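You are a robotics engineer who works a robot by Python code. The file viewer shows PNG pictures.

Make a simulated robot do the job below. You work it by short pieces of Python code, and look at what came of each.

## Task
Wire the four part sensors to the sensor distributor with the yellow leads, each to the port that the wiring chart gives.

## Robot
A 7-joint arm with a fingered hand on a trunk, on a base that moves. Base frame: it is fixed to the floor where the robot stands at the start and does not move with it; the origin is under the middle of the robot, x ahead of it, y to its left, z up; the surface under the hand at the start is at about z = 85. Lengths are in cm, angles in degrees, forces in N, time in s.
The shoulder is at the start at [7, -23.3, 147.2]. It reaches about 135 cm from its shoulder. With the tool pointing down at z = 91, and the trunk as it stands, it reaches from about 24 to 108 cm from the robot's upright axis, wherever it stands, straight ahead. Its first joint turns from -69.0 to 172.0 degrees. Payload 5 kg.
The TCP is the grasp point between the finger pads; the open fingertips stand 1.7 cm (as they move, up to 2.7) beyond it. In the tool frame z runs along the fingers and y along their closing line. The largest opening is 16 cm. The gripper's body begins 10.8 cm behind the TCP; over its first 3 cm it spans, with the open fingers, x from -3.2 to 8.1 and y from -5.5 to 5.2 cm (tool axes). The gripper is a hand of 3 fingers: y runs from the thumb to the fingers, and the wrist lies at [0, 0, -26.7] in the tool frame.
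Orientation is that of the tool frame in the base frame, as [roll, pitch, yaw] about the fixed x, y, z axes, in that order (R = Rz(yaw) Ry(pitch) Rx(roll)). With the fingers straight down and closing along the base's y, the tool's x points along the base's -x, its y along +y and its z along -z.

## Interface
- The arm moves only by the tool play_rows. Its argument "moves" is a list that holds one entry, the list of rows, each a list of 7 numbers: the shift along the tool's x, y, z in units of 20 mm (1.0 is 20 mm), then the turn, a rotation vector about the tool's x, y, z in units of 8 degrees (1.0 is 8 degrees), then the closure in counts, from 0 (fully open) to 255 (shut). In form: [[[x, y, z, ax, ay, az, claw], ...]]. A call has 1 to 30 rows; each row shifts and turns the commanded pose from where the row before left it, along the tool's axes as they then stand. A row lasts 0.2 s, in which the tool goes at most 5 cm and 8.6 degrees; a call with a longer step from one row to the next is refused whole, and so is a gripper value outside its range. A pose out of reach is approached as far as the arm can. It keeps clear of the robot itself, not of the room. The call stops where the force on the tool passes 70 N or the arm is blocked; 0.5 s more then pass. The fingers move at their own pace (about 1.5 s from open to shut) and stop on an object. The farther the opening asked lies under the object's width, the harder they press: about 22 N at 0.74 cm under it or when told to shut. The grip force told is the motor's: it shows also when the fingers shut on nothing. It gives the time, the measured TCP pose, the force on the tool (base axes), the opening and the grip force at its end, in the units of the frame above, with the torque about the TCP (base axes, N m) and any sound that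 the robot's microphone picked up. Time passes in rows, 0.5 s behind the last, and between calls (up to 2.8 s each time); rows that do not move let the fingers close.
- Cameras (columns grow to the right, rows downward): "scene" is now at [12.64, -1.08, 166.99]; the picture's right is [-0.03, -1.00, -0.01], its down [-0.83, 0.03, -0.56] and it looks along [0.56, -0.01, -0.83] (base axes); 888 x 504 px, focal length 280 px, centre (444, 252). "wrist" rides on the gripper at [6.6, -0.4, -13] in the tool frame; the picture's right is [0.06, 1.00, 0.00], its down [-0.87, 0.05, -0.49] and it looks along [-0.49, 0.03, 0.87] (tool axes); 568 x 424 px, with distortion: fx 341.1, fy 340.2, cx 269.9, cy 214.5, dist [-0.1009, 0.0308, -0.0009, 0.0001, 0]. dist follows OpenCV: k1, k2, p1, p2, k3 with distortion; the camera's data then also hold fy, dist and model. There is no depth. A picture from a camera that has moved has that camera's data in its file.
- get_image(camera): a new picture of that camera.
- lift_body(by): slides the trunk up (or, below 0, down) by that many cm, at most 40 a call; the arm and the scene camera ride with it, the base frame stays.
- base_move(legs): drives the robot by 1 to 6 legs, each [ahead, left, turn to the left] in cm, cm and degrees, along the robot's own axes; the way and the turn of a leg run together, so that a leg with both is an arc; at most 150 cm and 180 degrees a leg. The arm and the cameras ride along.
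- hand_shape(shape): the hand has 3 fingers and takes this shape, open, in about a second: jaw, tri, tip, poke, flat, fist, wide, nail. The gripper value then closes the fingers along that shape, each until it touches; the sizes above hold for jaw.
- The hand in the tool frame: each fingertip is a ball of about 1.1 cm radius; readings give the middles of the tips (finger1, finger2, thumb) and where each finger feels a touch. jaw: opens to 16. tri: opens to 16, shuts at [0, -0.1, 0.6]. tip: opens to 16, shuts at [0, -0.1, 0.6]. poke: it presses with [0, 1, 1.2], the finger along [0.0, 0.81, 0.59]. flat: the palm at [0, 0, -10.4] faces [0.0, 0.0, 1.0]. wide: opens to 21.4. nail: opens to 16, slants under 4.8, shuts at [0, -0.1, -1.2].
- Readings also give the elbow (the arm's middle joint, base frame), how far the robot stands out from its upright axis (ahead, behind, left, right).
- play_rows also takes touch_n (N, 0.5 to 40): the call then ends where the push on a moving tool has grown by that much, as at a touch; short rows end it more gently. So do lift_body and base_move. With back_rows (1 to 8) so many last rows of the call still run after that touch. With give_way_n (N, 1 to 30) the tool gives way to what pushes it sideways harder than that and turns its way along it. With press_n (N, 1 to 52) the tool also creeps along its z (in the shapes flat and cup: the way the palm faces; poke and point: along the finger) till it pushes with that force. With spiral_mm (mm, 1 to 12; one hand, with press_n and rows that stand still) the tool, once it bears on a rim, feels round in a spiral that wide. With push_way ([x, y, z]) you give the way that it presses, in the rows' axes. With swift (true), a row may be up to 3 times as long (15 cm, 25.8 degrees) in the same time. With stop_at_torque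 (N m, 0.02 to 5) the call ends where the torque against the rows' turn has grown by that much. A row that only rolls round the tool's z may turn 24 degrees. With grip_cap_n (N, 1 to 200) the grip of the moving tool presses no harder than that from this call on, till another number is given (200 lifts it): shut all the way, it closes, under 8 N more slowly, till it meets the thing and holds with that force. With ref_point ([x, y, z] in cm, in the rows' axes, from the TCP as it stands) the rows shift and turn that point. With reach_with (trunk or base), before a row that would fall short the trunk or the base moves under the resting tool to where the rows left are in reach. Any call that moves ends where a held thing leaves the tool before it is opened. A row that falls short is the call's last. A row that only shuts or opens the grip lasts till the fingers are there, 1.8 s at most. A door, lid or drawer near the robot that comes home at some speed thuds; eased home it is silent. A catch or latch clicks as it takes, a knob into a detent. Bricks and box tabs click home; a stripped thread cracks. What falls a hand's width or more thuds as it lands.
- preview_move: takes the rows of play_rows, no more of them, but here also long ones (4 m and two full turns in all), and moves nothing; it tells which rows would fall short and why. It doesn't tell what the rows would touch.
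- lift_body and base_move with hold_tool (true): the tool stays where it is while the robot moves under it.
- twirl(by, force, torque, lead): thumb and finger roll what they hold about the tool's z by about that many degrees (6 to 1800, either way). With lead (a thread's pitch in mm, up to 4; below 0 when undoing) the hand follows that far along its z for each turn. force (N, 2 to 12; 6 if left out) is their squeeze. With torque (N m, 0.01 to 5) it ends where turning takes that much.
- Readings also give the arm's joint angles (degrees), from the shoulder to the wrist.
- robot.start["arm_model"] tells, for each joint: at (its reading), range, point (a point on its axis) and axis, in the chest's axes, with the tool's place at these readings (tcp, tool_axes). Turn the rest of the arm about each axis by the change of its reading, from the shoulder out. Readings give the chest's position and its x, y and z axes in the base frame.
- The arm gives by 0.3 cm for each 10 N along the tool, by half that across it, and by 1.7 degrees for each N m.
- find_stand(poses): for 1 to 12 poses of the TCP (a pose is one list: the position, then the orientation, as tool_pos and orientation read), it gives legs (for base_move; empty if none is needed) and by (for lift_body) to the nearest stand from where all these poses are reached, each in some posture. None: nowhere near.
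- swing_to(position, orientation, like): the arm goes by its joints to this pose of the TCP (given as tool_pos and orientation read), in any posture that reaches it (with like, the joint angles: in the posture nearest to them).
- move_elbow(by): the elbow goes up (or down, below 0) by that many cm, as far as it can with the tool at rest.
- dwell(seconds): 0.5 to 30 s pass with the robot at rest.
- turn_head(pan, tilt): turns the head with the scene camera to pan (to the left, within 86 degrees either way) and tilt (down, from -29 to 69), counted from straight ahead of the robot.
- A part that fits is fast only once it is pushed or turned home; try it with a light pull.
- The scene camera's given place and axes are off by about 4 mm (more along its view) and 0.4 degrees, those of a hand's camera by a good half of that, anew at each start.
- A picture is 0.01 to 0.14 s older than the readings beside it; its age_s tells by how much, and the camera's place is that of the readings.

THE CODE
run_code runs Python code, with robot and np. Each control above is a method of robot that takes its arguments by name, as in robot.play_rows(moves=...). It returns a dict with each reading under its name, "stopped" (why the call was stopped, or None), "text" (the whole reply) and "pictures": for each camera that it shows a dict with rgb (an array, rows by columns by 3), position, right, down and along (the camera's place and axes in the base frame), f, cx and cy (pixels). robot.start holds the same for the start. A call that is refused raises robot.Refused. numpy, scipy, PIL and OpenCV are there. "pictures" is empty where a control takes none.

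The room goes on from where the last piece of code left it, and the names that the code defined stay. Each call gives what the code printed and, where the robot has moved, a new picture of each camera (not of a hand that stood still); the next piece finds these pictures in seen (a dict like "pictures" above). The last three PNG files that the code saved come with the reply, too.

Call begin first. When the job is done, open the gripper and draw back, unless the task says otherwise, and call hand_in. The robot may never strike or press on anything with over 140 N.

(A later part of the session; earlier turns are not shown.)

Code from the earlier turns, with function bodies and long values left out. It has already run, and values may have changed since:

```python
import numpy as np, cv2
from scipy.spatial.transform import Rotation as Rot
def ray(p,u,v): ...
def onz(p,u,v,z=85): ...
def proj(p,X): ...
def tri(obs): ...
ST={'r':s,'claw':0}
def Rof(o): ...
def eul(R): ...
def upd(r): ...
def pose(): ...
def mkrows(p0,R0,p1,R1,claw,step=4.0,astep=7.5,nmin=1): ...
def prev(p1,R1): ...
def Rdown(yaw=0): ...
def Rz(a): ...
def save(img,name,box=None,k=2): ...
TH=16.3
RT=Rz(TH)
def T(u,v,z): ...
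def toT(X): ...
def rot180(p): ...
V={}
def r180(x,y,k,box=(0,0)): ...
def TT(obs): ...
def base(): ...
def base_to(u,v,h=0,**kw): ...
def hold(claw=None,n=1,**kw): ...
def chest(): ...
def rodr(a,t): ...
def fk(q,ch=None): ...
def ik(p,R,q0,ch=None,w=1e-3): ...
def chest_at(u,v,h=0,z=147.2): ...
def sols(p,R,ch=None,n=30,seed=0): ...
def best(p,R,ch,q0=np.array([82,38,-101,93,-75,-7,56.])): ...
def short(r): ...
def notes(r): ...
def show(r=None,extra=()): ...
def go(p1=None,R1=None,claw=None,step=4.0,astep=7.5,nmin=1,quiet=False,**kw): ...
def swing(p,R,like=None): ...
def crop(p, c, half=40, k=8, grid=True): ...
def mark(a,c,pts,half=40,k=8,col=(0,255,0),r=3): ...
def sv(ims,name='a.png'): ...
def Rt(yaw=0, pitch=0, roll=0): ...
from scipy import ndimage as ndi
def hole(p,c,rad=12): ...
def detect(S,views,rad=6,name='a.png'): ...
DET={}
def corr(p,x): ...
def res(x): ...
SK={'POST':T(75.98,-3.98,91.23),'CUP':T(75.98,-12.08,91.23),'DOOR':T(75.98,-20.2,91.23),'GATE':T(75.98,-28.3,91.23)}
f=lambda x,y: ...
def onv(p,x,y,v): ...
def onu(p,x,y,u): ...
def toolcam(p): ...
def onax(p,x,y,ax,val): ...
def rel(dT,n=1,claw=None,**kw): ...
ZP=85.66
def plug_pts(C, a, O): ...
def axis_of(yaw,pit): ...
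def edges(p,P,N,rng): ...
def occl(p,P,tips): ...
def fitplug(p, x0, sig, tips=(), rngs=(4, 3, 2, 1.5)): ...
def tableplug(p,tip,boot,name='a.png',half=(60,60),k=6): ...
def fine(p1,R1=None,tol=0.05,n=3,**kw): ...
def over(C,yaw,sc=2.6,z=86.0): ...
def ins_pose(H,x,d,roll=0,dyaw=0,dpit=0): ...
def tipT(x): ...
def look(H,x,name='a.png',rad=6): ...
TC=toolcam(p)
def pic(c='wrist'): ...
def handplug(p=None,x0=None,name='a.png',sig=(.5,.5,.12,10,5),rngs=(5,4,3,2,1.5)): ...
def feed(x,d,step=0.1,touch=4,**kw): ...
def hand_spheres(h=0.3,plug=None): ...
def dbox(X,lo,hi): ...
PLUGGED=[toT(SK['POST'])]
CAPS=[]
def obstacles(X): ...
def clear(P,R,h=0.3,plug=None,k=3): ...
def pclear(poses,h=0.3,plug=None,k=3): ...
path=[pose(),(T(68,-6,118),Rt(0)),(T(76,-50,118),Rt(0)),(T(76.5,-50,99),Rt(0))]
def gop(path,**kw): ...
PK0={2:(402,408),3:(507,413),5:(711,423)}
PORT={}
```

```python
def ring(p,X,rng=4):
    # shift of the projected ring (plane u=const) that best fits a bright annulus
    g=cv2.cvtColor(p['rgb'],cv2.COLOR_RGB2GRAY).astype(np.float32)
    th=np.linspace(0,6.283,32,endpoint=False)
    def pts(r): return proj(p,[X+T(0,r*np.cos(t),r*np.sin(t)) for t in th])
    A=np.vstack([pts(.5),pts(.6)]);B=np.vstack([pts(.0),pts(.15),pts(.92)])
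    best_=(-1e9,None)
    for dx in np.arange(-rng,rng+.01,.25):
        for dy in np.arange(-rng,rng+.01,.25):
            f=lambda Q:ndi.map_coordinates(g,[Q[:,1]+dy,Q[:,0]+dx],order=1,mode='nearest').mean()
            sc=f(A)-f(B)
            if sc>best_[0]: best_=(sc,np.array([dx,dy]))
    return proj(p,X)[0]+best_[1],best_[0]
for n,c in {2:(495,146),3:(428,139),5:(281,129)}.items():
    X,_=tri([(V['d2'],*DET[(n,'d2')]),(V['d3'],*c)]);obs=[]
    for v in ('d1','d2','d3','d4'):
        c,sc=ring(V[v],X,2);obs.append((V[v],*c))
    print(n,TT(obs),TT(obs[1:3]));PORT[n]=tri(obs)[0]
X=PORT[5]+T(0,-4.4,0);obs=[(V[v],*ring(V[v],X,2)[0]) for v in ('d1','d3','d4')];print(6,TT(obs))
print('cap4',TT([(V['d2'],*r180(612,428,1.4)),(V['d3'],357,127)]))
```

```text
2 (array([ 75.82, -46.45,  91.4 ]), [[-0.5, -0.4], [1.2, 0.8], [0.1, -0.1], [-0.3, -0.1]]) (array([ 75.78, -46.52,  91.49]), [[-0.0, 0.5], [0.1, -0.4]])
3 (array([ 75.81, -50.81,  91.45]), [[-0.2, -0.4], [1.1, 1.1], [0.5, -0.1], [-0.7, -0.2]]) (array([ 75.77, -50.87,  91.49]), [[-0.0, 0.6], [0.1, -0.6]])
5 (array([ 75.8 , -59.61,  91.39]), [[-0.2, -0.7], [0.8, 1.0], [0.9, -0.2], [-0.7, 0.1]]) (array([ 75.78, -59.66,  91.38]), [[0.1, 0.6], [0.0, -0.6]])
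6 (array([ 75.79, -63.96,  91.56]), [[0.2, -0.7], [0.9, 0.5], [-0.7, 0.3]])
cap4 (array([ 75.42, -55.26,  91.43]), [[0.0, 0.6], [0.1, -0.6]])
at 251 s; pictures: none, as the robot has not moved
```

```python
PORT={2:T(75.9,-46.45,91.3),3:T(75.9,-50.82,91.3),5:T(75.9,-59.6,91.3),6:T(75.9,-64.0,91.3)}
CAPS=[np.array([75.9,-42.07,91.3]),np.array([75.9,-55.2,91.3])]
sc_=seen['scene'];A=toT(onz(sc_,554,326,ZP));B=toT(onz(sc_,544,332,ZP));print(A,B)
yaw=np.degrees(np.arctan2(*(A-B)[1::-1]));M=(A+B)/2
path=[(T(70,-45,120),Rt(0)),(T(M[0],M[1],118),Rt(yaw)),(T(M[0],M[1],92),Rt(yaw))]
print(pclear([pose()]+path,1.3))
r=gop(path,claw=212);show();hold(n=2);p=pic();save(p,'a.png',k=2)
```

```text
[ 44.16 -33.54  85.66] [ 42.83 -29.15  85.66]
[(3.73, 'chart', 'f2'), (4.33, 'gus-30', 'f2'), (7.14, 'table', 'f1')]
t 256.7 T [ 43.6  -31.33  92.19] ori [-179.9   -0.1  106.9] F [ 1.5  0.7 -0.1] M [-0.01  0.02  0.  ] open 2.63 gf 0.0 q [95, 69, -134, 120, -54, -17, 118] elb [ 23. -59. 153.]
at 257 s; pictures: scene, wrist, a.png
```

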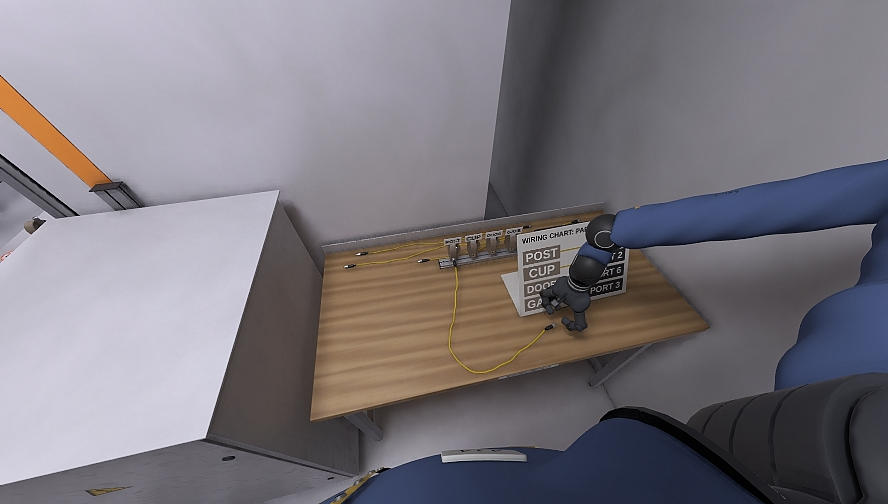

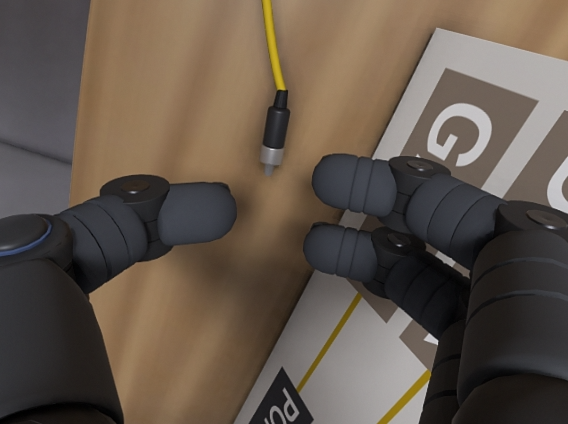

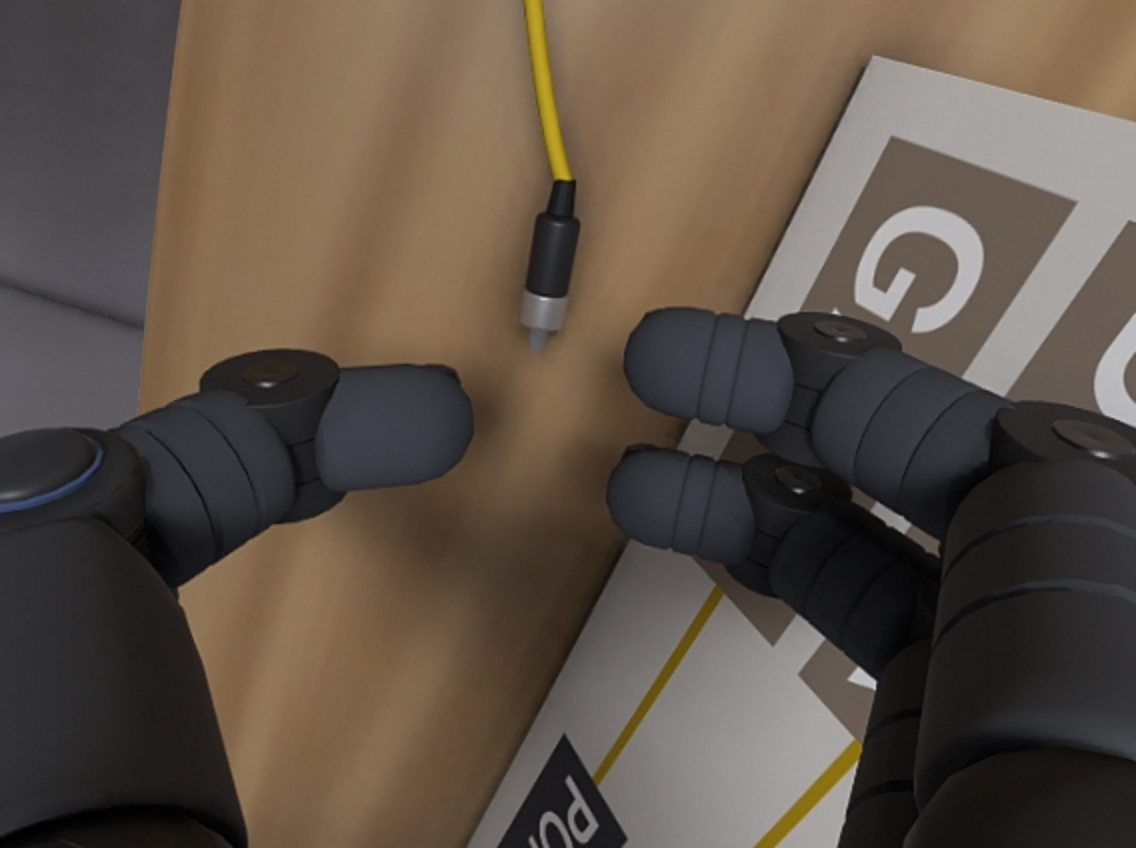

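```python
C,yaw=tableplug(p,(268.5,176),(282,90))
for rl in (0,-5,5):
    g=C-2.7*axis_of(yaw,0);print(clear(T(g[0],g[1],84.85),Rt(yaw,0,rl),1.3,k=3))
print(toT(onz(p,437,28,85.2)),toT(onz(p,235,423,85.2)))
```

```text
plug collar [ 43.89 -32.03  85.67] yaw -79.0 err 0.13 len 5.25
[(-0.01, 'table', 'f1'), (0.27, 'chart', 'f2'), (0.9, 'gus-30', 'f2')]
[(-0.18, 'table', 'th'), (0.81, 'chart', 'f2'), (1.41, 'gus-30', 'f2')]
[(-0.43, 'chart', 'f2'), (-0.22, 'table', 'f1'), (0.24, 'gus-30', 'f2')]
[ 49.73 -21.9   85.2 ] [ 50.94 -62.09  85.2 ]
at 257 s; pictures: a.png
```

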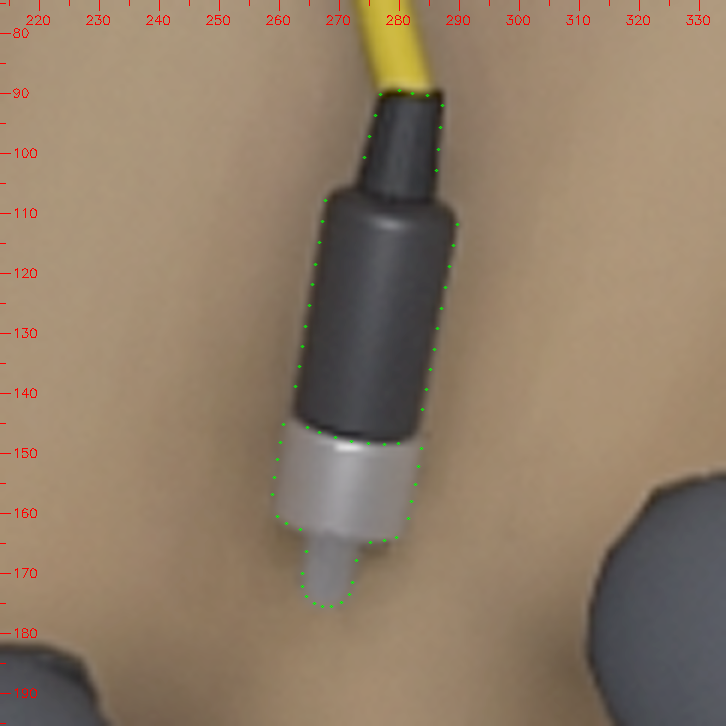

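```python
def refit(C,yaw,name='a.png'):
    p=pic();x0=[*T(*C),yaw+TH,0];tips=[p['pose'][0]+p['pose'][1]@t for t in p['tips']]
    x,e,(uv,E)=fitplug(p,x0,[.5,.5,.03,8,.5],tips,rngs=(6,4,3,2,1.5))
    c=proj(p,x[:3]-1.6*axis_of(*x[3:]))[0];a=crop(p,c,(60,70),5);mark(a,c,uv,(60,70),5,r=1)
    if name: sv([a],name)
    P,R=p['pose'];yaw=(x[3]-TH+180)%360-180
    print('plug',toT(x[:3]),round(yaw,1),'err',round(e,2),'in tool',R.T@(x[:3]-P))
    return toT(x[:3]),yaw,a
def lower(C,yaw,sc=2.7,yoff=0.0):
    def tgt(z):
        g=C-sc*axis_of(yaw,0)+yoff*axis_of(yaw+90,0);return T(g[0],g[1],z)
    r=go(tgt(87.5),Rt(yaw),step=1.5,quiet=True)
    r=fine(tgt(86.0),Rt(yaw),step=0.5,n=1,touch_n=3)
    C,yaw,a=refit(C,yaw,None)
    r=fine(tgt(85.15),Rt(yaw),step=0.2,n=3,tol=0.07,touch_n=3);show()
    r=hold(n=4,press_n=2.5);r=hold(n=2);show()
    C,yaw,b=refit(C,yaw,None);sv([a,b]);return C,yaw
C,yaw=lower(C,yaw,2.7,0.15)
```

```text
plug [ 43.93 -32.09  85.71] -79.2 err 0.22 in tool [-2.69 -0.24  0.22]
t 265.0 T [ 43.45 -29.45  85.09] ori [179.8   0.5 101.2] F [-0.   0.2 -0.5] M [ 0.03 -0.02 -0.04] open 2.63 gf 0.1 q [78, 67, -123, 115, -51, -22, 121] elb [ 25. -58. 147.] mean force: [0.11, 0.05, 0.25]
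t 266.7 T [ 43.37 -29.49  84.76] ori [179.7   0.5 101. ] F [ 0.2 -0.1  3.7] M [ 0.03  0.   -0.02] open 2.68 gf 0.1 q [78, 67, -123, 115, -51, -22, 121] elb [ 25. -58. 147.] mean force: [1.01, -0.06, 2.39] touch: [[1.93, 1.83, -0.17], -, [0.07, -2.61, -0.23]]
plug [ 43.85 -32.05  85.74] -79.1 err 0.21 in tool [-2.56 -0.25 -0.88]
at 267 s; pictures: scene, wrist, a.png
```

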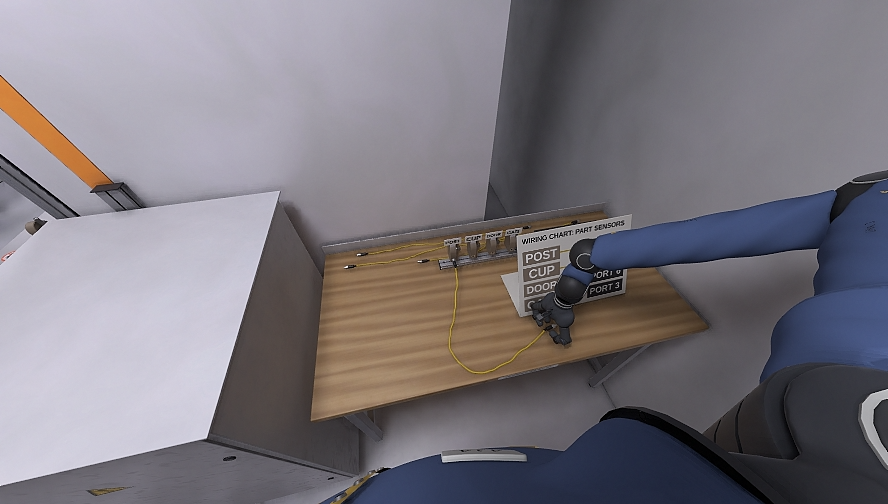

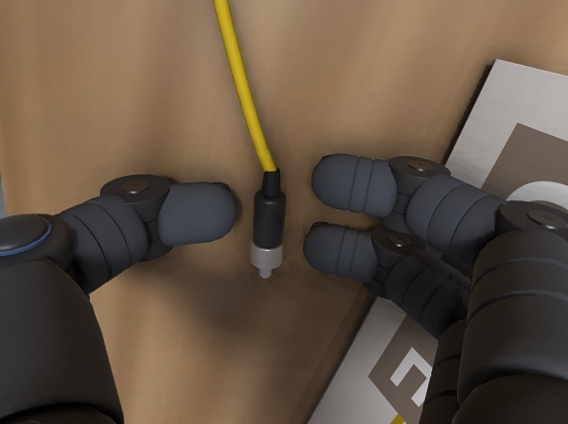

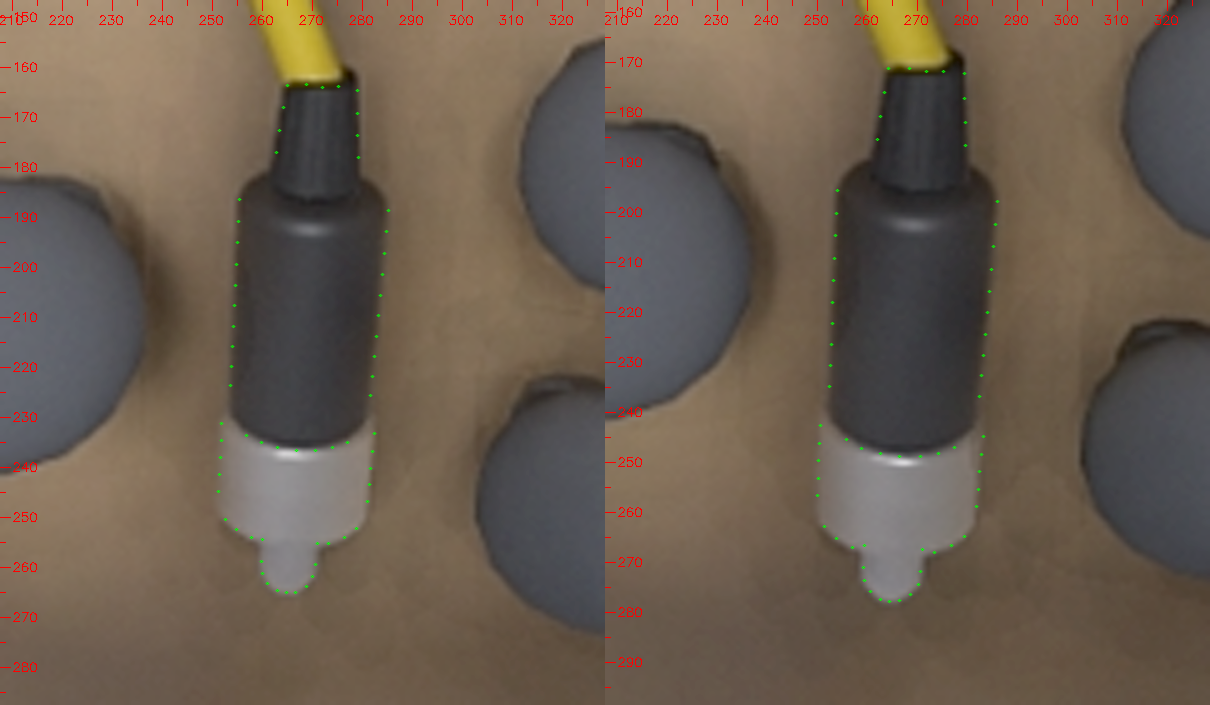

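```python
def trow(d,n=1,**kw): return upd(robot.play_rows(moves=[[[d[0]/2/n,d[1]/2/n,d[2]/2/n,0,0,0,ST['claw']]]*n],**kw))
trow([0.13,0,0]);hold(n=2,press_n=2.5)
C,yaw,a=refit(C,yaw,None)
def closeup(cap=14):
    r=hold(255,press_n=3,grip_cap_n=5)
    r=hold(n=4);r=hold(n=4,grip_cap_n=cap);show(r,['fingertips'])
    r=rel([0,0,3],4);r=hold(n=3);show(r,['fingertips'])
    return handplug(x0=np.array([-2.6,-0.3,-0.95,184,0]))
x=closeup()
```

```text
plug [ 43.85 -32.03  85.76] -79.2 err 0.18 in tool [-2.54 -0.24 -0.86]
t 270.4 T [ 43.37 -29.47  84.78] ori [179.7   0.5 101.1] F [ 0.5 -0.5  1.6] M [-0.01 -0.01  0.  ] open 0.45 gf 13.9 q [78, 67, -123, 115, -51, -22, 121] elb [ 25. -58. 147.] mean force: [0.65, 0.08, 1.44] touch: [[1.48, 0.4, -0.87], [-1.51, 0.43, -0.9], [-0.12, -0.7, -1.1]]
fingertips [[1.53, 1.13, -1.15], [-1.52, 1.2, -1.15], [-0.01, -1.5, -1.41]]
t 272.3 T [ 43.59 -29.39  87.88] ori [179.7   0.5 101.1] F [ 0.4  0.5 -0.6] M [-0.01 -0.01  0.  ] open 0.38 gf 13.8 q [80, 68, -121, 117, -54, -22, 122] elb [ 24. -59. 148.] mean force: [-0.26, 0.06, -0.22] touch: [[1.48, 0.33, -0.78], [-1.56, 0.46, -0.88], [-0.12, -0.74, -1.04]]
fingertips [[1.5, 1.09, -1.09], [-1.52, 1.2, -1.15], [-0.01, -1.5, -1.41]]
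in hand [ -2.53  -0.45  -0.92 184.75   0.09] tip [-3.52 -0.54 -0.91] err 0.08
at 272 s; pictures: scene, wrist, a.png
```

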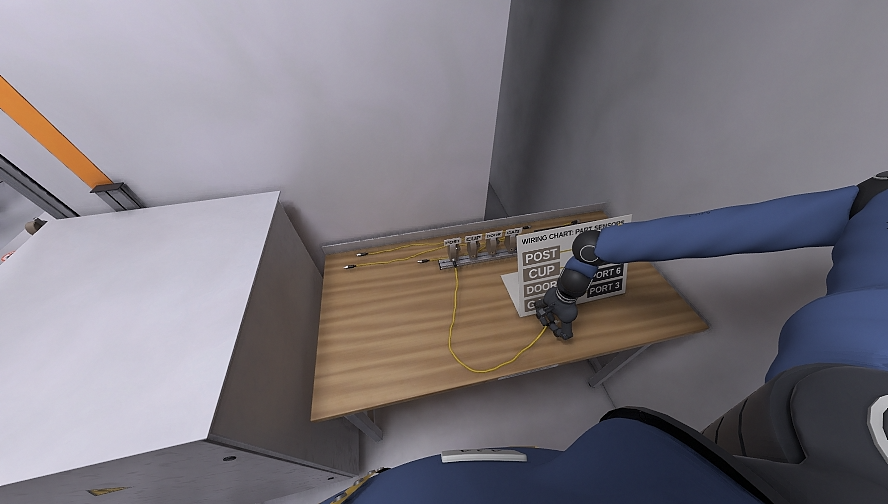

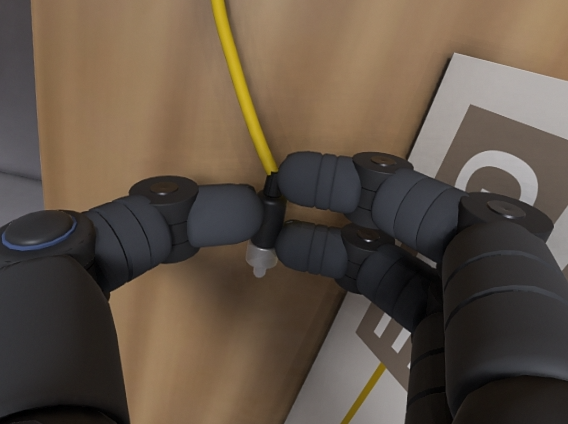

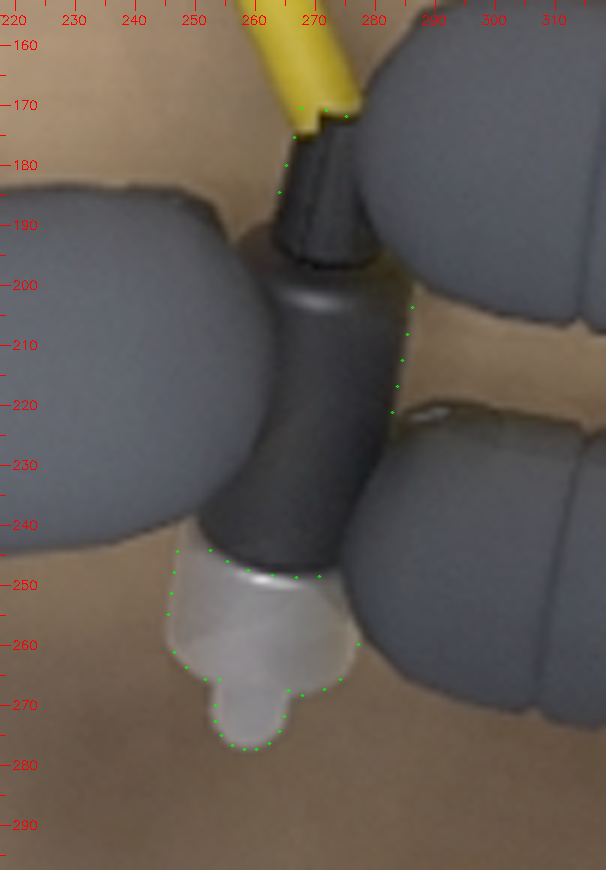

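```python
H=PORT[5]
for roll in (0,-12,-20):
    print('roll',roll,'pre',clear(*ins_pose(H,x,0.6,roll),0.25,x,4),'\n  in',clear(*ins_pose(H,x,-1.0,roll),0.25,None,4),'\n  open',clear(*ins_pose(H,x,-1.0,roll),1.0,None,3))
def plan_down(H,x,roll,d=0.6):
    # optimise a few waypoints for the largest clearance
    P0,R0=ins_pose(H,x,d,roll);v=toT(P0)[1]
    out=[(P0,R0)]
    for z,yw in ((92.5,-15),(95,-40),(97.5,-45),(101,-45),(108,-45)):
        R=Rz(yw)@R0;b=None
        for u in np.arange(70,78,0.25):
            c=min(clear(T(u,v+1,z),R,0.25,x,1)[0][0],2.5)-0.01*abs(u-73)
            if b is None or c>b[0]: b=(c,u)
        out.append((T(b[1],v+1,z),R));print(z,yw,b)
    print(pclear(out,0.25,x,4));return out[::-1]
down=plan_down(H,x,-12)
```

```text
roll 0 pre [(0.7, 'dist', 'pin'), (0.79, 'chart', 'cam'), (0.81, 'cap1', 'f2'), (2.37, 'gus-56', 'f1')] 
  in [(-0.57, 'cap1', 'f2'), (0.18, 'dist', 'f2'), (2.19, 'chart', 'cam'), (3.62, 'gus-56', 'cam')] 
  open [(-0.76, 'cap1', 'f2'), (0.25, 'dist', 'f2'), (2.19, 'chart', 'cam')]
roll -12 pre [(0.7, 'dist', 'pin'), (0.96, 'chart', 'cam'), (1.12, 'cap1', 'f2'), (2.56, 'gus-56', 'f1')] 
  in [(0.12, 'cap1', 'f2'), (0.18, 'dist', 'f2'), (2.35, 'chart', 'cam'), (4.09, 'gus-56', 'f1')] 
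  open [(-0.14, 'cap1', 'f2'), (0.25, 'dist', 'f2'), (2.35, 'chart', 'cam')]
roll -20 pre [(0.7, 'dist', 'pin'), (1.39, 'cap1', 'f2'), (1.44, 'chart', 'cam'), (2.69, 'gus-56', 'f1')] 
  in [(0.18, 'dist', 'f2'), (0.59, 'cap1', 'f2'), (2.77, 'chart', 'cam'), (4.21, 'gus-56', 'f1')] 
  open [(0.25, 'dist', 'f2'), (0.32, 'cap1', 'f2'), (2.77, 'chart', 'cam')]
92.5 -15 (np.float64(-0.034999999999999996), np.float64(72.5))
95 -40 (np.float64(0.2475), np.float64(74.25))
97.5 -45 (np.float64(2.2025), np.float64(77.75))
101 -45 (np.float64(2.3625000000000003), np.float64(77.75))
108 -45 (np.float64(2.475), np.float64(75.5))
[(-0.39, 'dist', 'pin'), (-0.09, 'chart', 'cam'), (1.05, 'cap1', 'f2'), (2.08, 'gus-56', 'cam')]
at 272 s; pictures: none, as the robot has not moved
```

```python
def plan_down(H,x,roll,d=0.6,h=0.25,yaws=(0,),verbose=True):
    P0,R0=ins_pose(H,x,d,roll);v=toT(P0)[1];z0=P0[2]
    out=[(P0,R0)];prevu=toT(P0)[0]
    for dz,pits in ((1.2,(-4,-8)),(3,(-8,-12,-16)),(5.5,(-14,-18,-22)),(8,(-14,-18,-22)),(12,(-14,-18,-22)),(18,(-10,-14,-18))):
        b=None
        for yw in yaws:
          for pt in pits:
            R=Rz(yw)@Rot.from_rotvec(T(0,1,0)*np.radians(-pt)).as_matrix()@R0
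            for u in np.arange(69,76,0.25):
                c=min(clear(T(u,v,z0+dz),R,h,x,1)[0][0],2.2)-0.03*abs(u-prevu)-0.005*abs(pt)
                if b is None or c>b[0]: b=(c,u,pt,yw,R)
        out.append((T(b[1],v,z0+dz),b[4]));prevu=b[1]
        if verbose: print(dz,np.round(b[:4],2))
    print(pclear(out,h,x,4));return out[::-1]
down=plan_down(H,x,-18)
for P,R in down:
    q,e=ik(P,R,np.array([90,52,-124,52,-61,20,6.]));m,q,el=best(P,R,chest(),q);print(toT(P),eul(RT.T@R).round(),round(m),q.round(),el.round())
```

```text
1.2 [ 1.19 71.   -8.    0.  ]
3 [  1.51  70.75 -16.     0.  ]
5.5 [  1.55  70.75 -22.     0.  ]
8 [  2.05  72.   -22.     0.  ]
12 [  2.13  72.   -14.     0.  ]
18 [  2.15  72.   -10.     0.  ]
[(0.7, 'dist', 'pin'), (1.21, 'chart', 'cam'), (1.32, 'cap1', 'f2'), (2.66, 'gus-56', 'f1')]
[ 72.   -59.08 108.5 ] [ 161.   -8. -175.] 7 [  95.   45. -140.   36.  -77.   55.  -16.] [ 42. -46. 155.]
[ 72.   -59.08 102.5 ] [ 161.  -12. -175.] -7 [  87.   38. -154.   27.  -69.   72.  -11.] [ 46. -41. 148.]
[ 72.   -59.08  98.5 ] [ 160.  -20. -175.] -23 [  82.   34. -170.   23.  -40.   88.   16.] [ 47. -38. 144.]
[ 70.75 -59.08  96.  ] [ 160.  -20. -175.] -21 [  80.   34. -168.   22.  -42.   86.   14.] [ 46. -38. 142.]
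[ 70.75 -59.08  93.5 ] [ 161.  -14. -175.] -9 [  78.   36. -156.   22.  -54.   76.    1.] [ 45. -39. 141.]
[ 71.   -59.08  91.7 ] [ 161.   -6. -175.] 16 [  76.   41. -131.   23.  -68.   56.  -15.] [ 43. -43. 141.]
[ 71.75 -59.08  90.5 ] [ 162.    2. -176.] 27 [  78.   52. -120.   40.  -57.   41.   -7.] [ 37. -49. 145.]
at 272 s; pictures: none, as the robot has not moved
```

```python
for bu,bv,bz in [(0,8,154),(1,5,154),(1,5,150),(1,10,150)]:
    print(bu,bv,bz);q=np.array([90,52,-124,52,-61,20,6.])
    for P,R in down[::2]:
        m,q,el=best(P,R,chest_at(bu,bv,0,bz),q);print('  ',round(m),q.round(),None if el is None else el.round(),toT(P-36*R[:,2]).round())
```

```text
0 8 154
   14 [ 104.   59. -133.   68.  -70.   38.    4.] [ 38. -62. 159.] [ 78. -70. 142.]
   8 [  89.   44. -139.   45.  -76.   53.   -6.] [ 49. -52. 151.] [ 85. -70. 130.]
   17 [  86.   51. -130.   54.  -67.   42.    1.] [ 44. -57. 149.] [ 80. -70. 126.]
   31 [  80.   62. -116.   67.  -53.   27.    4.] [ 35. -63. 148.] [ 72. -70. 125.]
1 5 154
   15 [ 105.   60. -132.   73.  -69.   35.    8.] [ 38. -65. 160.] [ 78. -70. 142.]
   11 [  91.   47. -136.   54.  -73.   47.    1.] [ 48. -57. 152.] [ 85. -70. 130.]
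   19 [  87.   53. -128.   61.  -65.   38.    6.] [ 44. -61. 150.] [ 80. -70. 126.]
   32 [  80.   64. -115.   72.  -52.   24.    7.] [ 35. -67. 148.] [ 72. -70. 125.]
1 5 150
   12 [ 110.   60. -135.   75.  -72.   36.    8.] [ 37. -66. 158.] [ 78. -70. 142.]
   9 [  95.   48. -138.   57.  -75.   48.    1.] [ 47. -58. 151.] [ 85. -70. 130.]
   17 [  92.   55. -130.   64.  -67.   38.    6.] [ 43. -62. 149.] [ 80. -70. 126.]
   29 [  85.   65. -118.   75.  -55.   24.    8.] [ 34. -68. 147.] [ 72. -70. 125.]
1 10 150
   10 [ 109.   60. -137.   68.  -74.   39.    1.] [ 38. -60. 158.] [ 78. -70. 142.]
   6 [  93.   46. -141.   47.  -78.   53.   -8.] [ 49. -52. 150.] [ 85. -70. 130.]
   15 [  90.   53. -132.   56.  -69.   42.   -1.] [ 44. -56. 148.] [ 80. -70. 126.]
   28 [  85.   65. -119.   69.  -56.   28.    3.] [ 34. -63. 146.] [ 72. -70. 125.]
at 272 s; pictures: none, as the robot has not moved
```

```python
path=[(T(42,-25,102),Rt(-79)),(T(45,-8,110),Rt(-70)),(T(64,-5,114),Rt(-60))]
print(pclear([pose()]+path,.25,x))
r=gop(path,step=2);show()
r=base_to(0,7,0,hold_tool=True);hold(n=2);show()
x=handplug(x0=x)
```

```text
[(2.35, 'chart', 'f2'), (2.96, 'gus-30', 'f2'), (3.01, 'table', 'f1')]
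t 279.5 T [ 63.89  -5.12 114.21] ori [179.4   0.1 120.2] F [-0.1 -0.4  0.1] M [ 0.02 -0.01  0.  ] open 0.37 gf 13.1 q [105, 40, -116, 113, -71, 4, 131] elb [ 45. -41. 164.] touch: [[1.49, 0.34, -0.83], [-1.59, 0.41, -0.91], [-0.05, -0.7, -0.93]]
base (array([-0.03,  7.2 ]), 0.1999999999999993) None
t 282.9 T [ 63.81  -5.14 114.18] ori [179.9  -0.2 120.4] F [ 0.3 -1.  -0.3] M [0.02 0.02 0.  ] open 0.37 gf 14.0 q [103, 34, -113, 120, -71, 2, 144] elb [ 55. -44. 164.] mean force: [-0.06, -0.16, -0.36] touch: [[1.42, 0.3, -0.8], [-1.65, 0.45, -0.95], [-0.02, -0.72, -0.96]]
in hand [ -2.49  -0.47  -0.97 185.29  -0.6 ] tip [-3.49 -0.56 -0.98] err 0.13
at 283 s; pictures: scene, wrist, a.png
```

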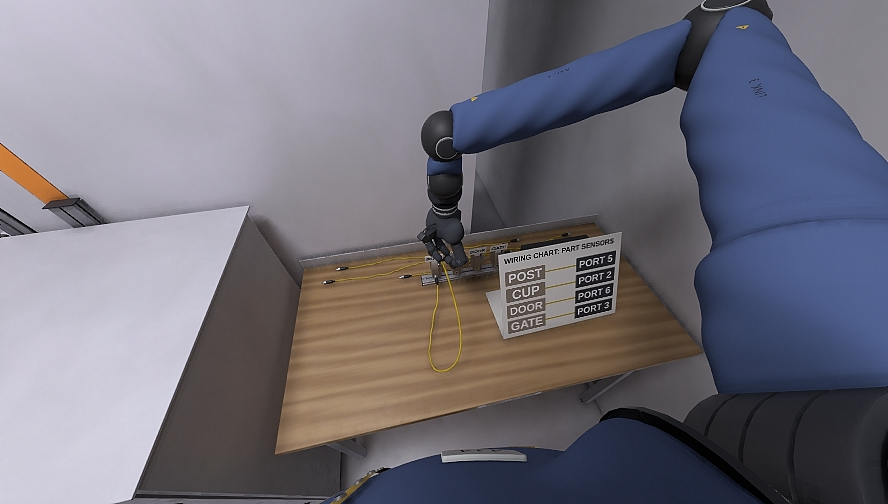

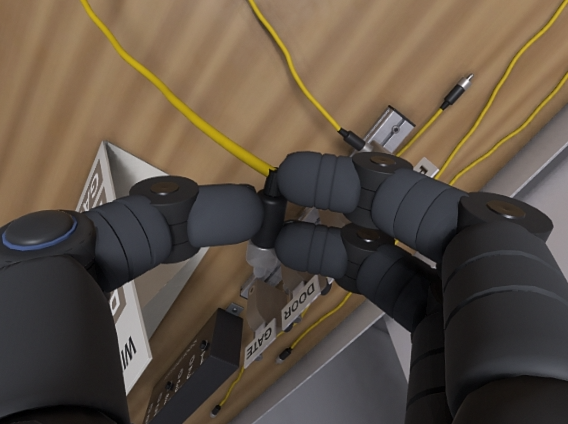

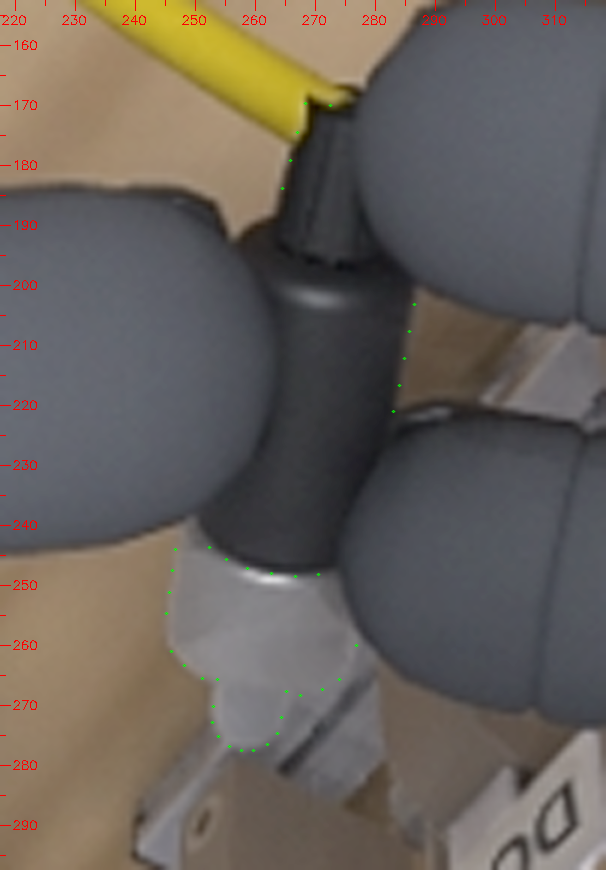

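```python
path=[(T(73,-12,113),Rt(-30)),(T(73,-36,110),Rt(-10,-8,-8))]
print(pclear([pose()]+path,.25,x))
r=gop(path,step=1.0,touch_n=4);hold(n=2);show()
```

```text
[(4.87, 'chart', 'th'), (9.14, 'GATE', 'f2'), (9.18, 'gus-30', 'cam')]
t 299.0 T [ 72.9  -36.08 110.09] ori [172.3  -7.8 169.7] F [ 0.8  0.1 -0.9] M [-0.03 -0.03  0.01] open 0.29 gf 10.1 q [105, 55, -124, 97, -66, 16, 52] elb [ 41. -60. 162.] mean force: [0.08, -0.48, 0.08] touch: [[1.48, 0.23, -0.37], [-1.59, 0.44, -0.98], [-0.13, -0.74, -0.91]]
at 299 s; pictures: scene, wrist
```

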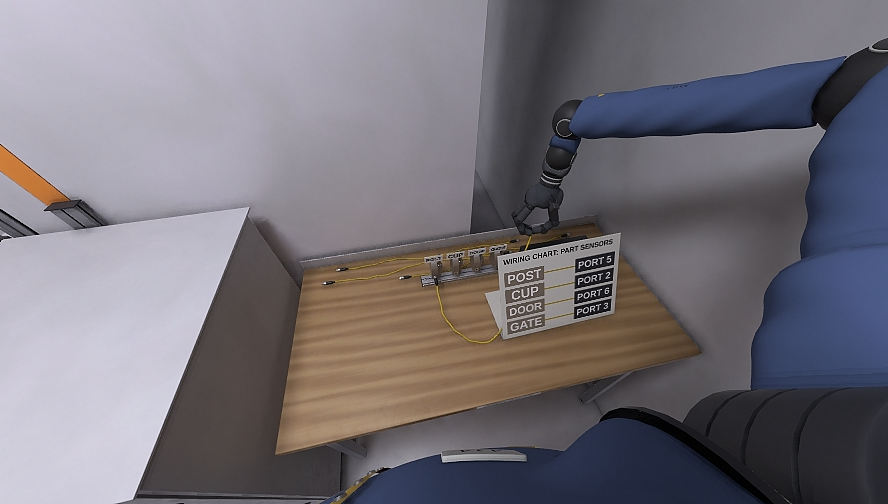

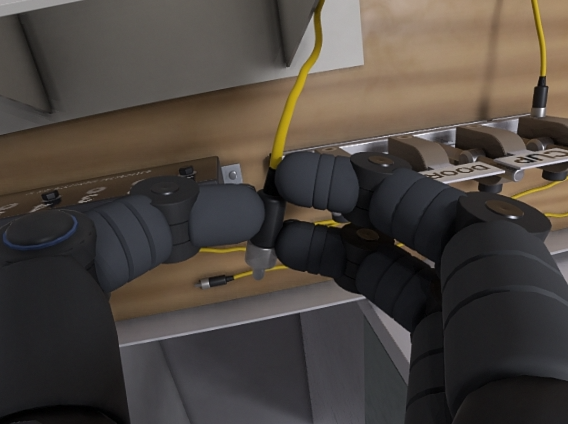

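```python
r=hold(n=3);show(r,['fingertips'])
x=handplug(x0=np.array([-2.5,-0.55,-1.05,187,-8]))
```

```text
t 299.7 T [ 72.91 -36.06 110.09] ori [172.3  -7.8 169.7] F [ 0.7 -0.6  0.1] M [-0.03 -0.02  0.04] open 0.29 gf 9.6 q [105, 55, -124, 97, -66, 16, 52] elb [ 41. -60. 162.] mean force: [0.18, 0.36, -0.25] touch: [[1.59, 0.26, -0.37], [-1.66, 0.4, -0.95], [-0.12, -0.74, -0.94]]
fingertips [[1.47, 1.01, -1.17], [-1.52, 1.2, -1.15], [-0.01, -1.5, -1.41]]
in hand [ -2.53  -0.49  -1.01 185.53  -4.23] tip [-3.52 -0.59 -1.08] err 0.08
at 300 s; pictures: scene, wrist, a.png
```

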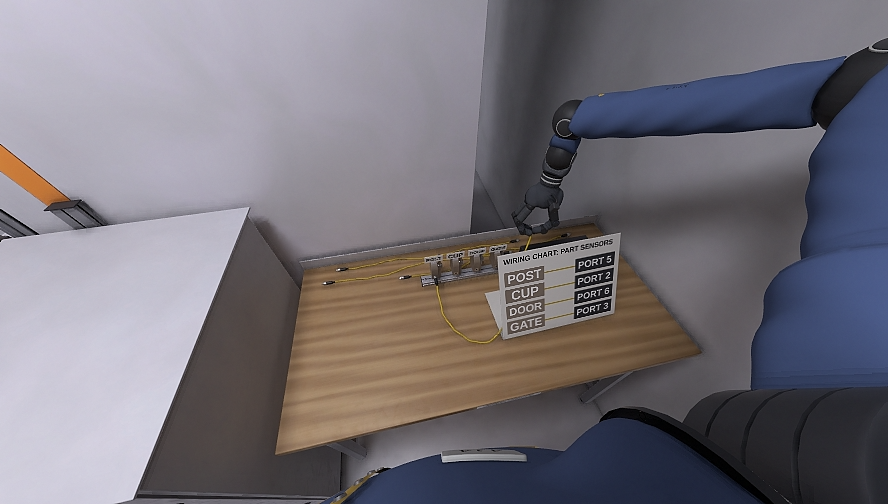

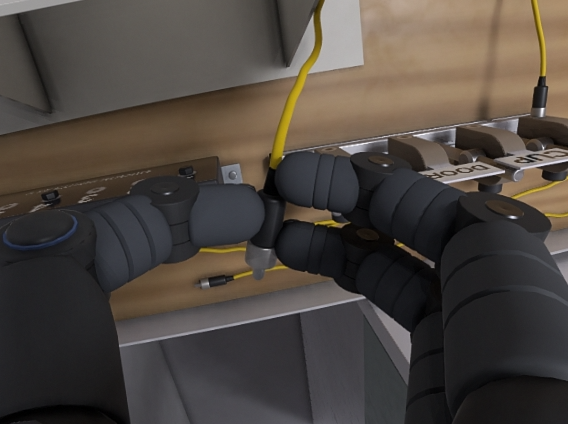

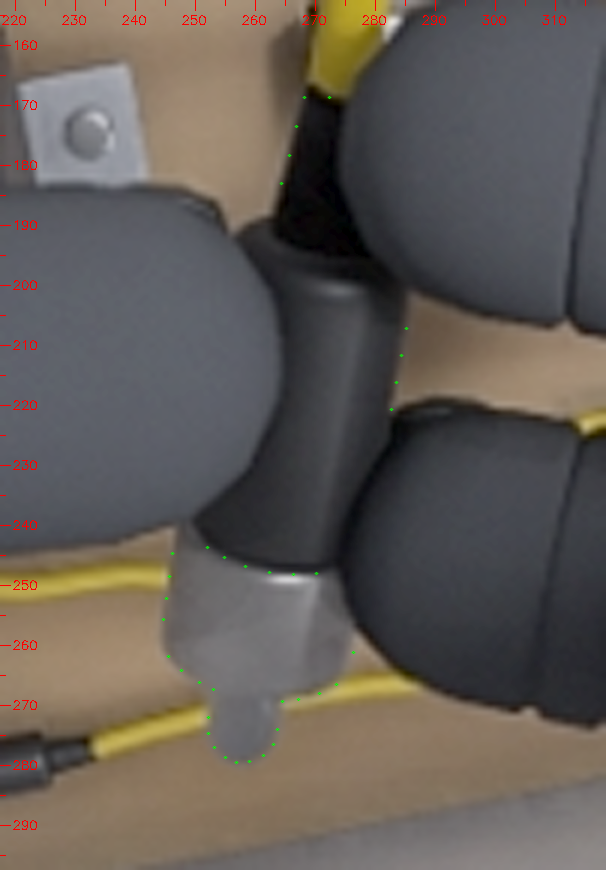

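```python
down=plan_down(H,x,-18,d=0.8)
print(pclear([pose(),down[0]],.25,x))
r=go(*down[0],step=1.0,touch_n=3);hold(n=2);show()
x=handplug(x0=x)
```

```text
1.2 [ 1.62 70.5  -8.    0.  ]
3 [  1.96  70.25 -16.     0.  ]
5.5 [  2.04  70.25 -22.     0.  ]
8 [  2.08  70.5  -22.     0.  ]
12 [  2.13  70.5  -14.     0.  ]
18 [  2.14  70.75 -10.     0.  ]
[(0.9, 'dist', 'pin'), (1.46, 'cap1', 'f2'), (1.68, 'chart', 'cam'), (2.44, 'gus-56', 'f1')]
[(2.36, 'chart', 'f1'), (7.22, 'gus-56', 'f1'), (9.5, 'GATE', 'f2')]
t 310.3 T [ 70.85 -58.9  108.25] ori [ 160.5  -12.  -173.3] F [ 1.1 -0.3  0.5] M [0.   0.01 0.01] open 0.29 gf 9.9 q [104, 58, -135, 70, -72, 38, 4] elb [ 39. -62. 161.] touch: [[1.46, 0.17, -0.37], [-1.62, 0.37, -0.97], [-0.16, -0.67, -0.94]]
t 310.9 T [ 70.88 -58.9  108.27] ori [ 160.5  -12.  -173.3] F [ 0.3  0.4 -0.6] M [ 0.01 -0.05  0.02] open 0.29 gf 9.9 q [104, 58, -135, 69, -72, 38, 4] elb [ 39. -62. 161.] mean force: [-0.12, -0.27, -0.32] touch: [[1.52, 0.27, -0.41], [-1.66, 0.38, -1.05], [-0.2, -0.67, -0.77]]
in hand [ -2.61  -0.48  -1.1  185.55 -11.  ] tip [-3.58 -0.58 -1.29] err 0.18
at 311 s; pictures: scene, wrist, a.png
```

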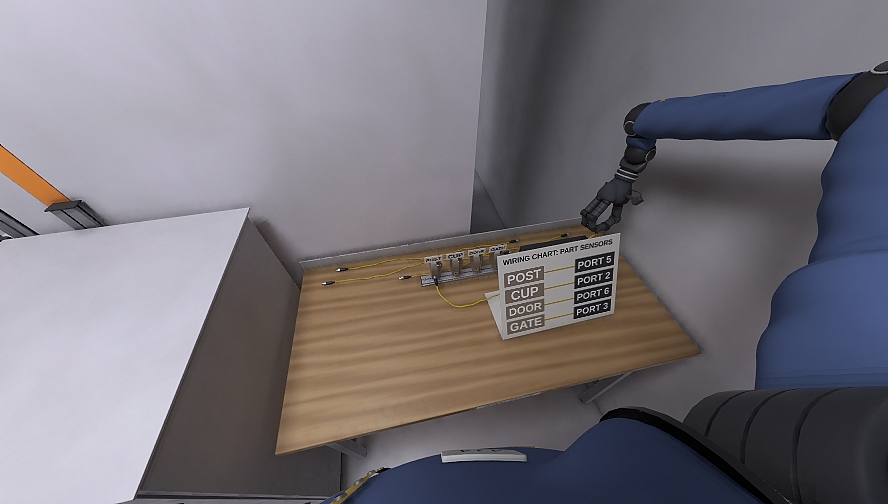

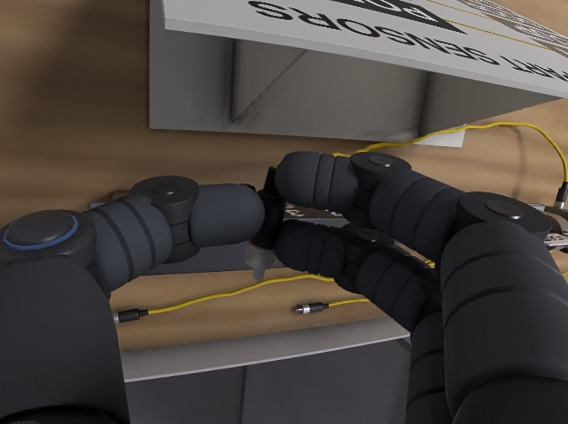

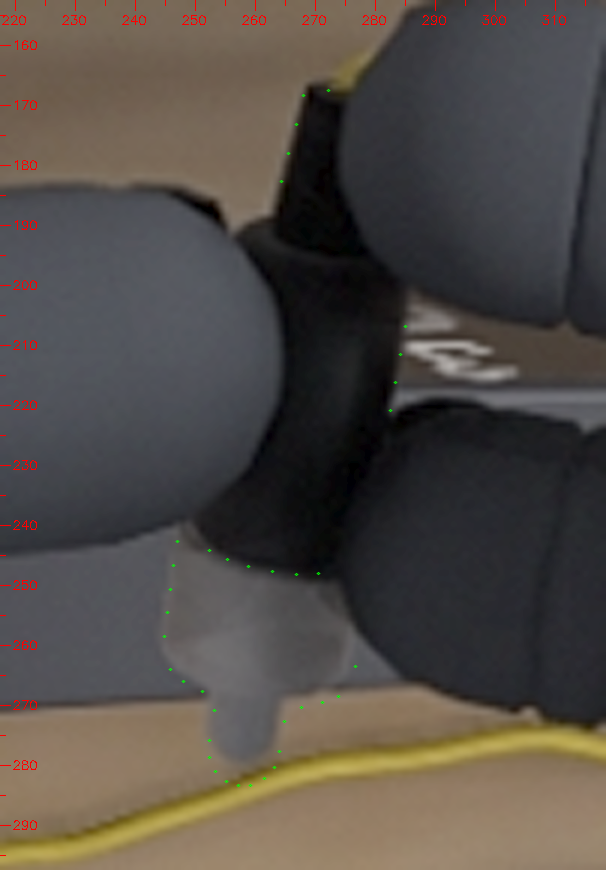

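```python
x=np.array([-2.54,-0.49,-1.02,185.5,-5.0])
r=gop(down[1:],step=0.7,astep=3,touch_n=3);hold(n=3);show()
p,a=look(H,x)
```

```text
t 321.8 T [ 71.46 -59.15  90.48] ori [ 162.    -2.3 -173.7] F [-0.6  1.2 -0.9] M [-0.01  0.02  0.02] open 0.2 gf 14.1 q [83, 60, -120, 67, -55, 28, 5] elb [ 37. -63. 150.] mean force: [-0.2, -0.17, -0.45] touch: [[1.42, 0.31, -0.3], [-1.56, 0.36, -0.91], [-0.23, -0.64, -0.81]]
hole seen at [ 75.9  -59.66  91.35] expected [ 75.9 -59.6  91.3]
tip [ 75.1  -59.66  91.21]
at 322 s; pictures: scene, wrist, a.png
```

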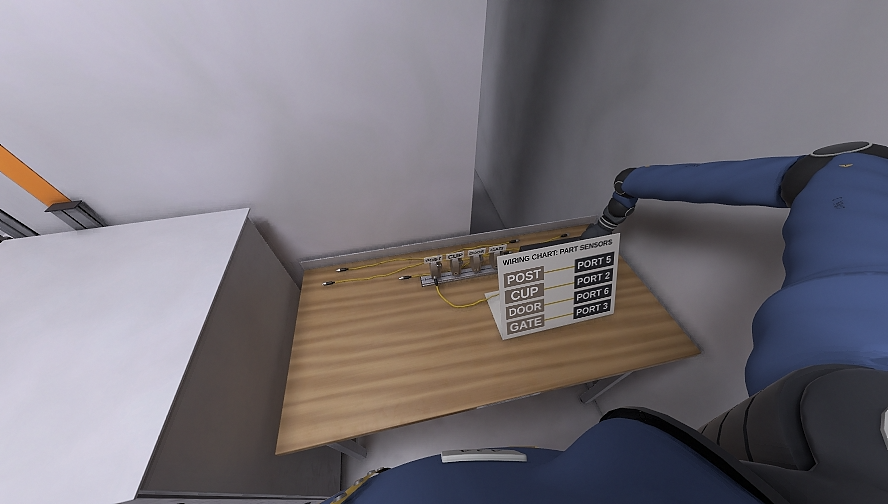

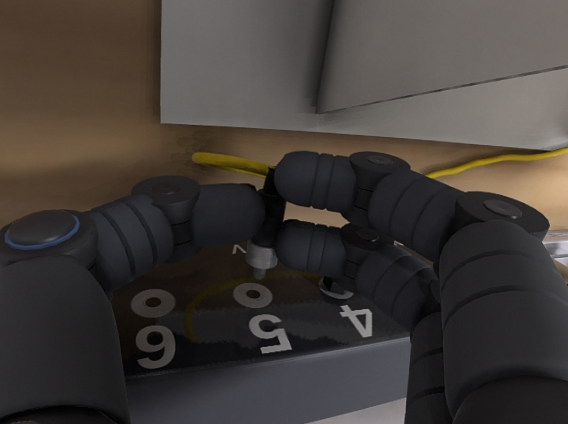

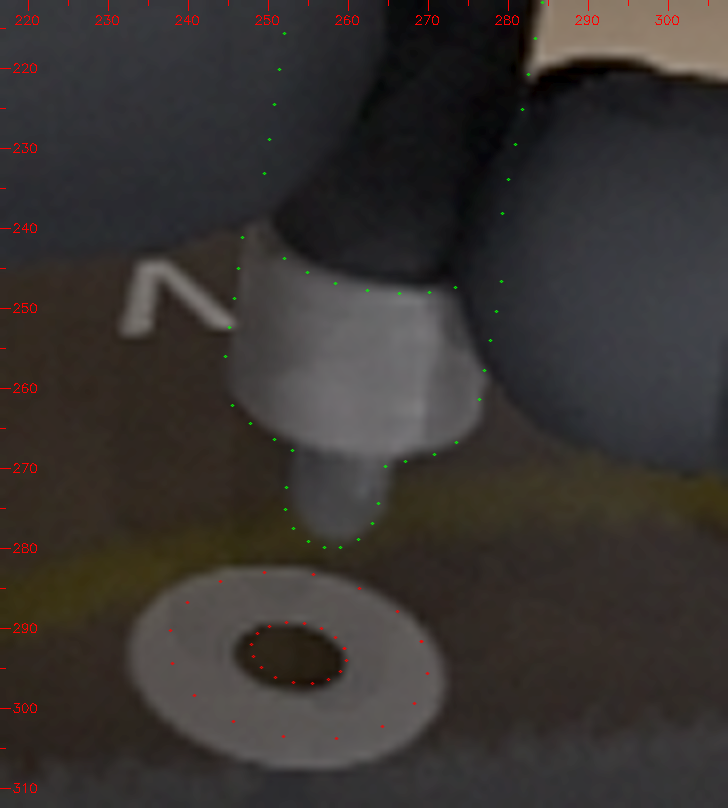

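```python
x=handplug(p,x0=x,name='b.png',sig=(.3,.3,.06,4,2),rngs=(2,2,1.5,1.5))
def align(H,x,d,roll,name=None,rad=6):
    r=fine(*ins_pose(H,x,d,roll),step=0.25,astep=2,touch_n=3);p,a=look(H,x,name,rad);return p,a
def seenhole(p,H,rad=5):
    h=hole(p,proj(p,H)[0],rad);return H if h is None else T(*onu(p,*h,toT(H)[0]))
H=seenhole(p,H)
p,a1=align(H,x,0.45,-18);H=seenhole(p,H);show()
t=tipT(x);rel([0,*(toT(H)-t)[1:]]);hold(n=2)
feed(x,toT(H)[0]-tipT(x)[0]+0.1,0.1,3);p,a2=look(H,x,None);sv([a1,a2])
```

```text
in hand [ -2.52  -0.47  -0.99 185.02  -4.76] tip [-3.51 -0.55 -1.08] err 0.02
hole seen at [ 75.9  -59.73  91.34] expected [ 75.9  -59.66  91.35]
tip [ 75.45 -59.9   91.33]
t 326.0 T [ 71.83 -59.41  90.66] ori [ 161.8   -2.9 -174.1] F [-0.3 -0.   0.4] M [-0.01  0.02 -0.02] open 0.2 gf 14.1 q [83, 60, -120, 66, -56, 29, 5] elb [ 38. -63. 149.] mean force: [0.1, -0.23, -0.11] touch: [[1.36, 0.29, -0.27], [-1.54, 0.37, -0.85], [-0.21, -0.64, -0.86]]
tip [ 75.92 -59.63  91.36] F [-0.28 -1.43  0.61] M [-0.02 -0.01 -0.07] gf 13.6 0.14 [] ['touch: [[1.53, 0.26, -0.34], [-1.57, 0.4, -0.91], [-0.26, -0.65, -0.68]]']
hole seen at [ 75.9  -59.41  91.29] expected [ 75.9  -59.73  91.34]
tip [ 75.92 -59.63  91.36]
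at 329 s; pictures: scene, wrist, b.png, a.png
```

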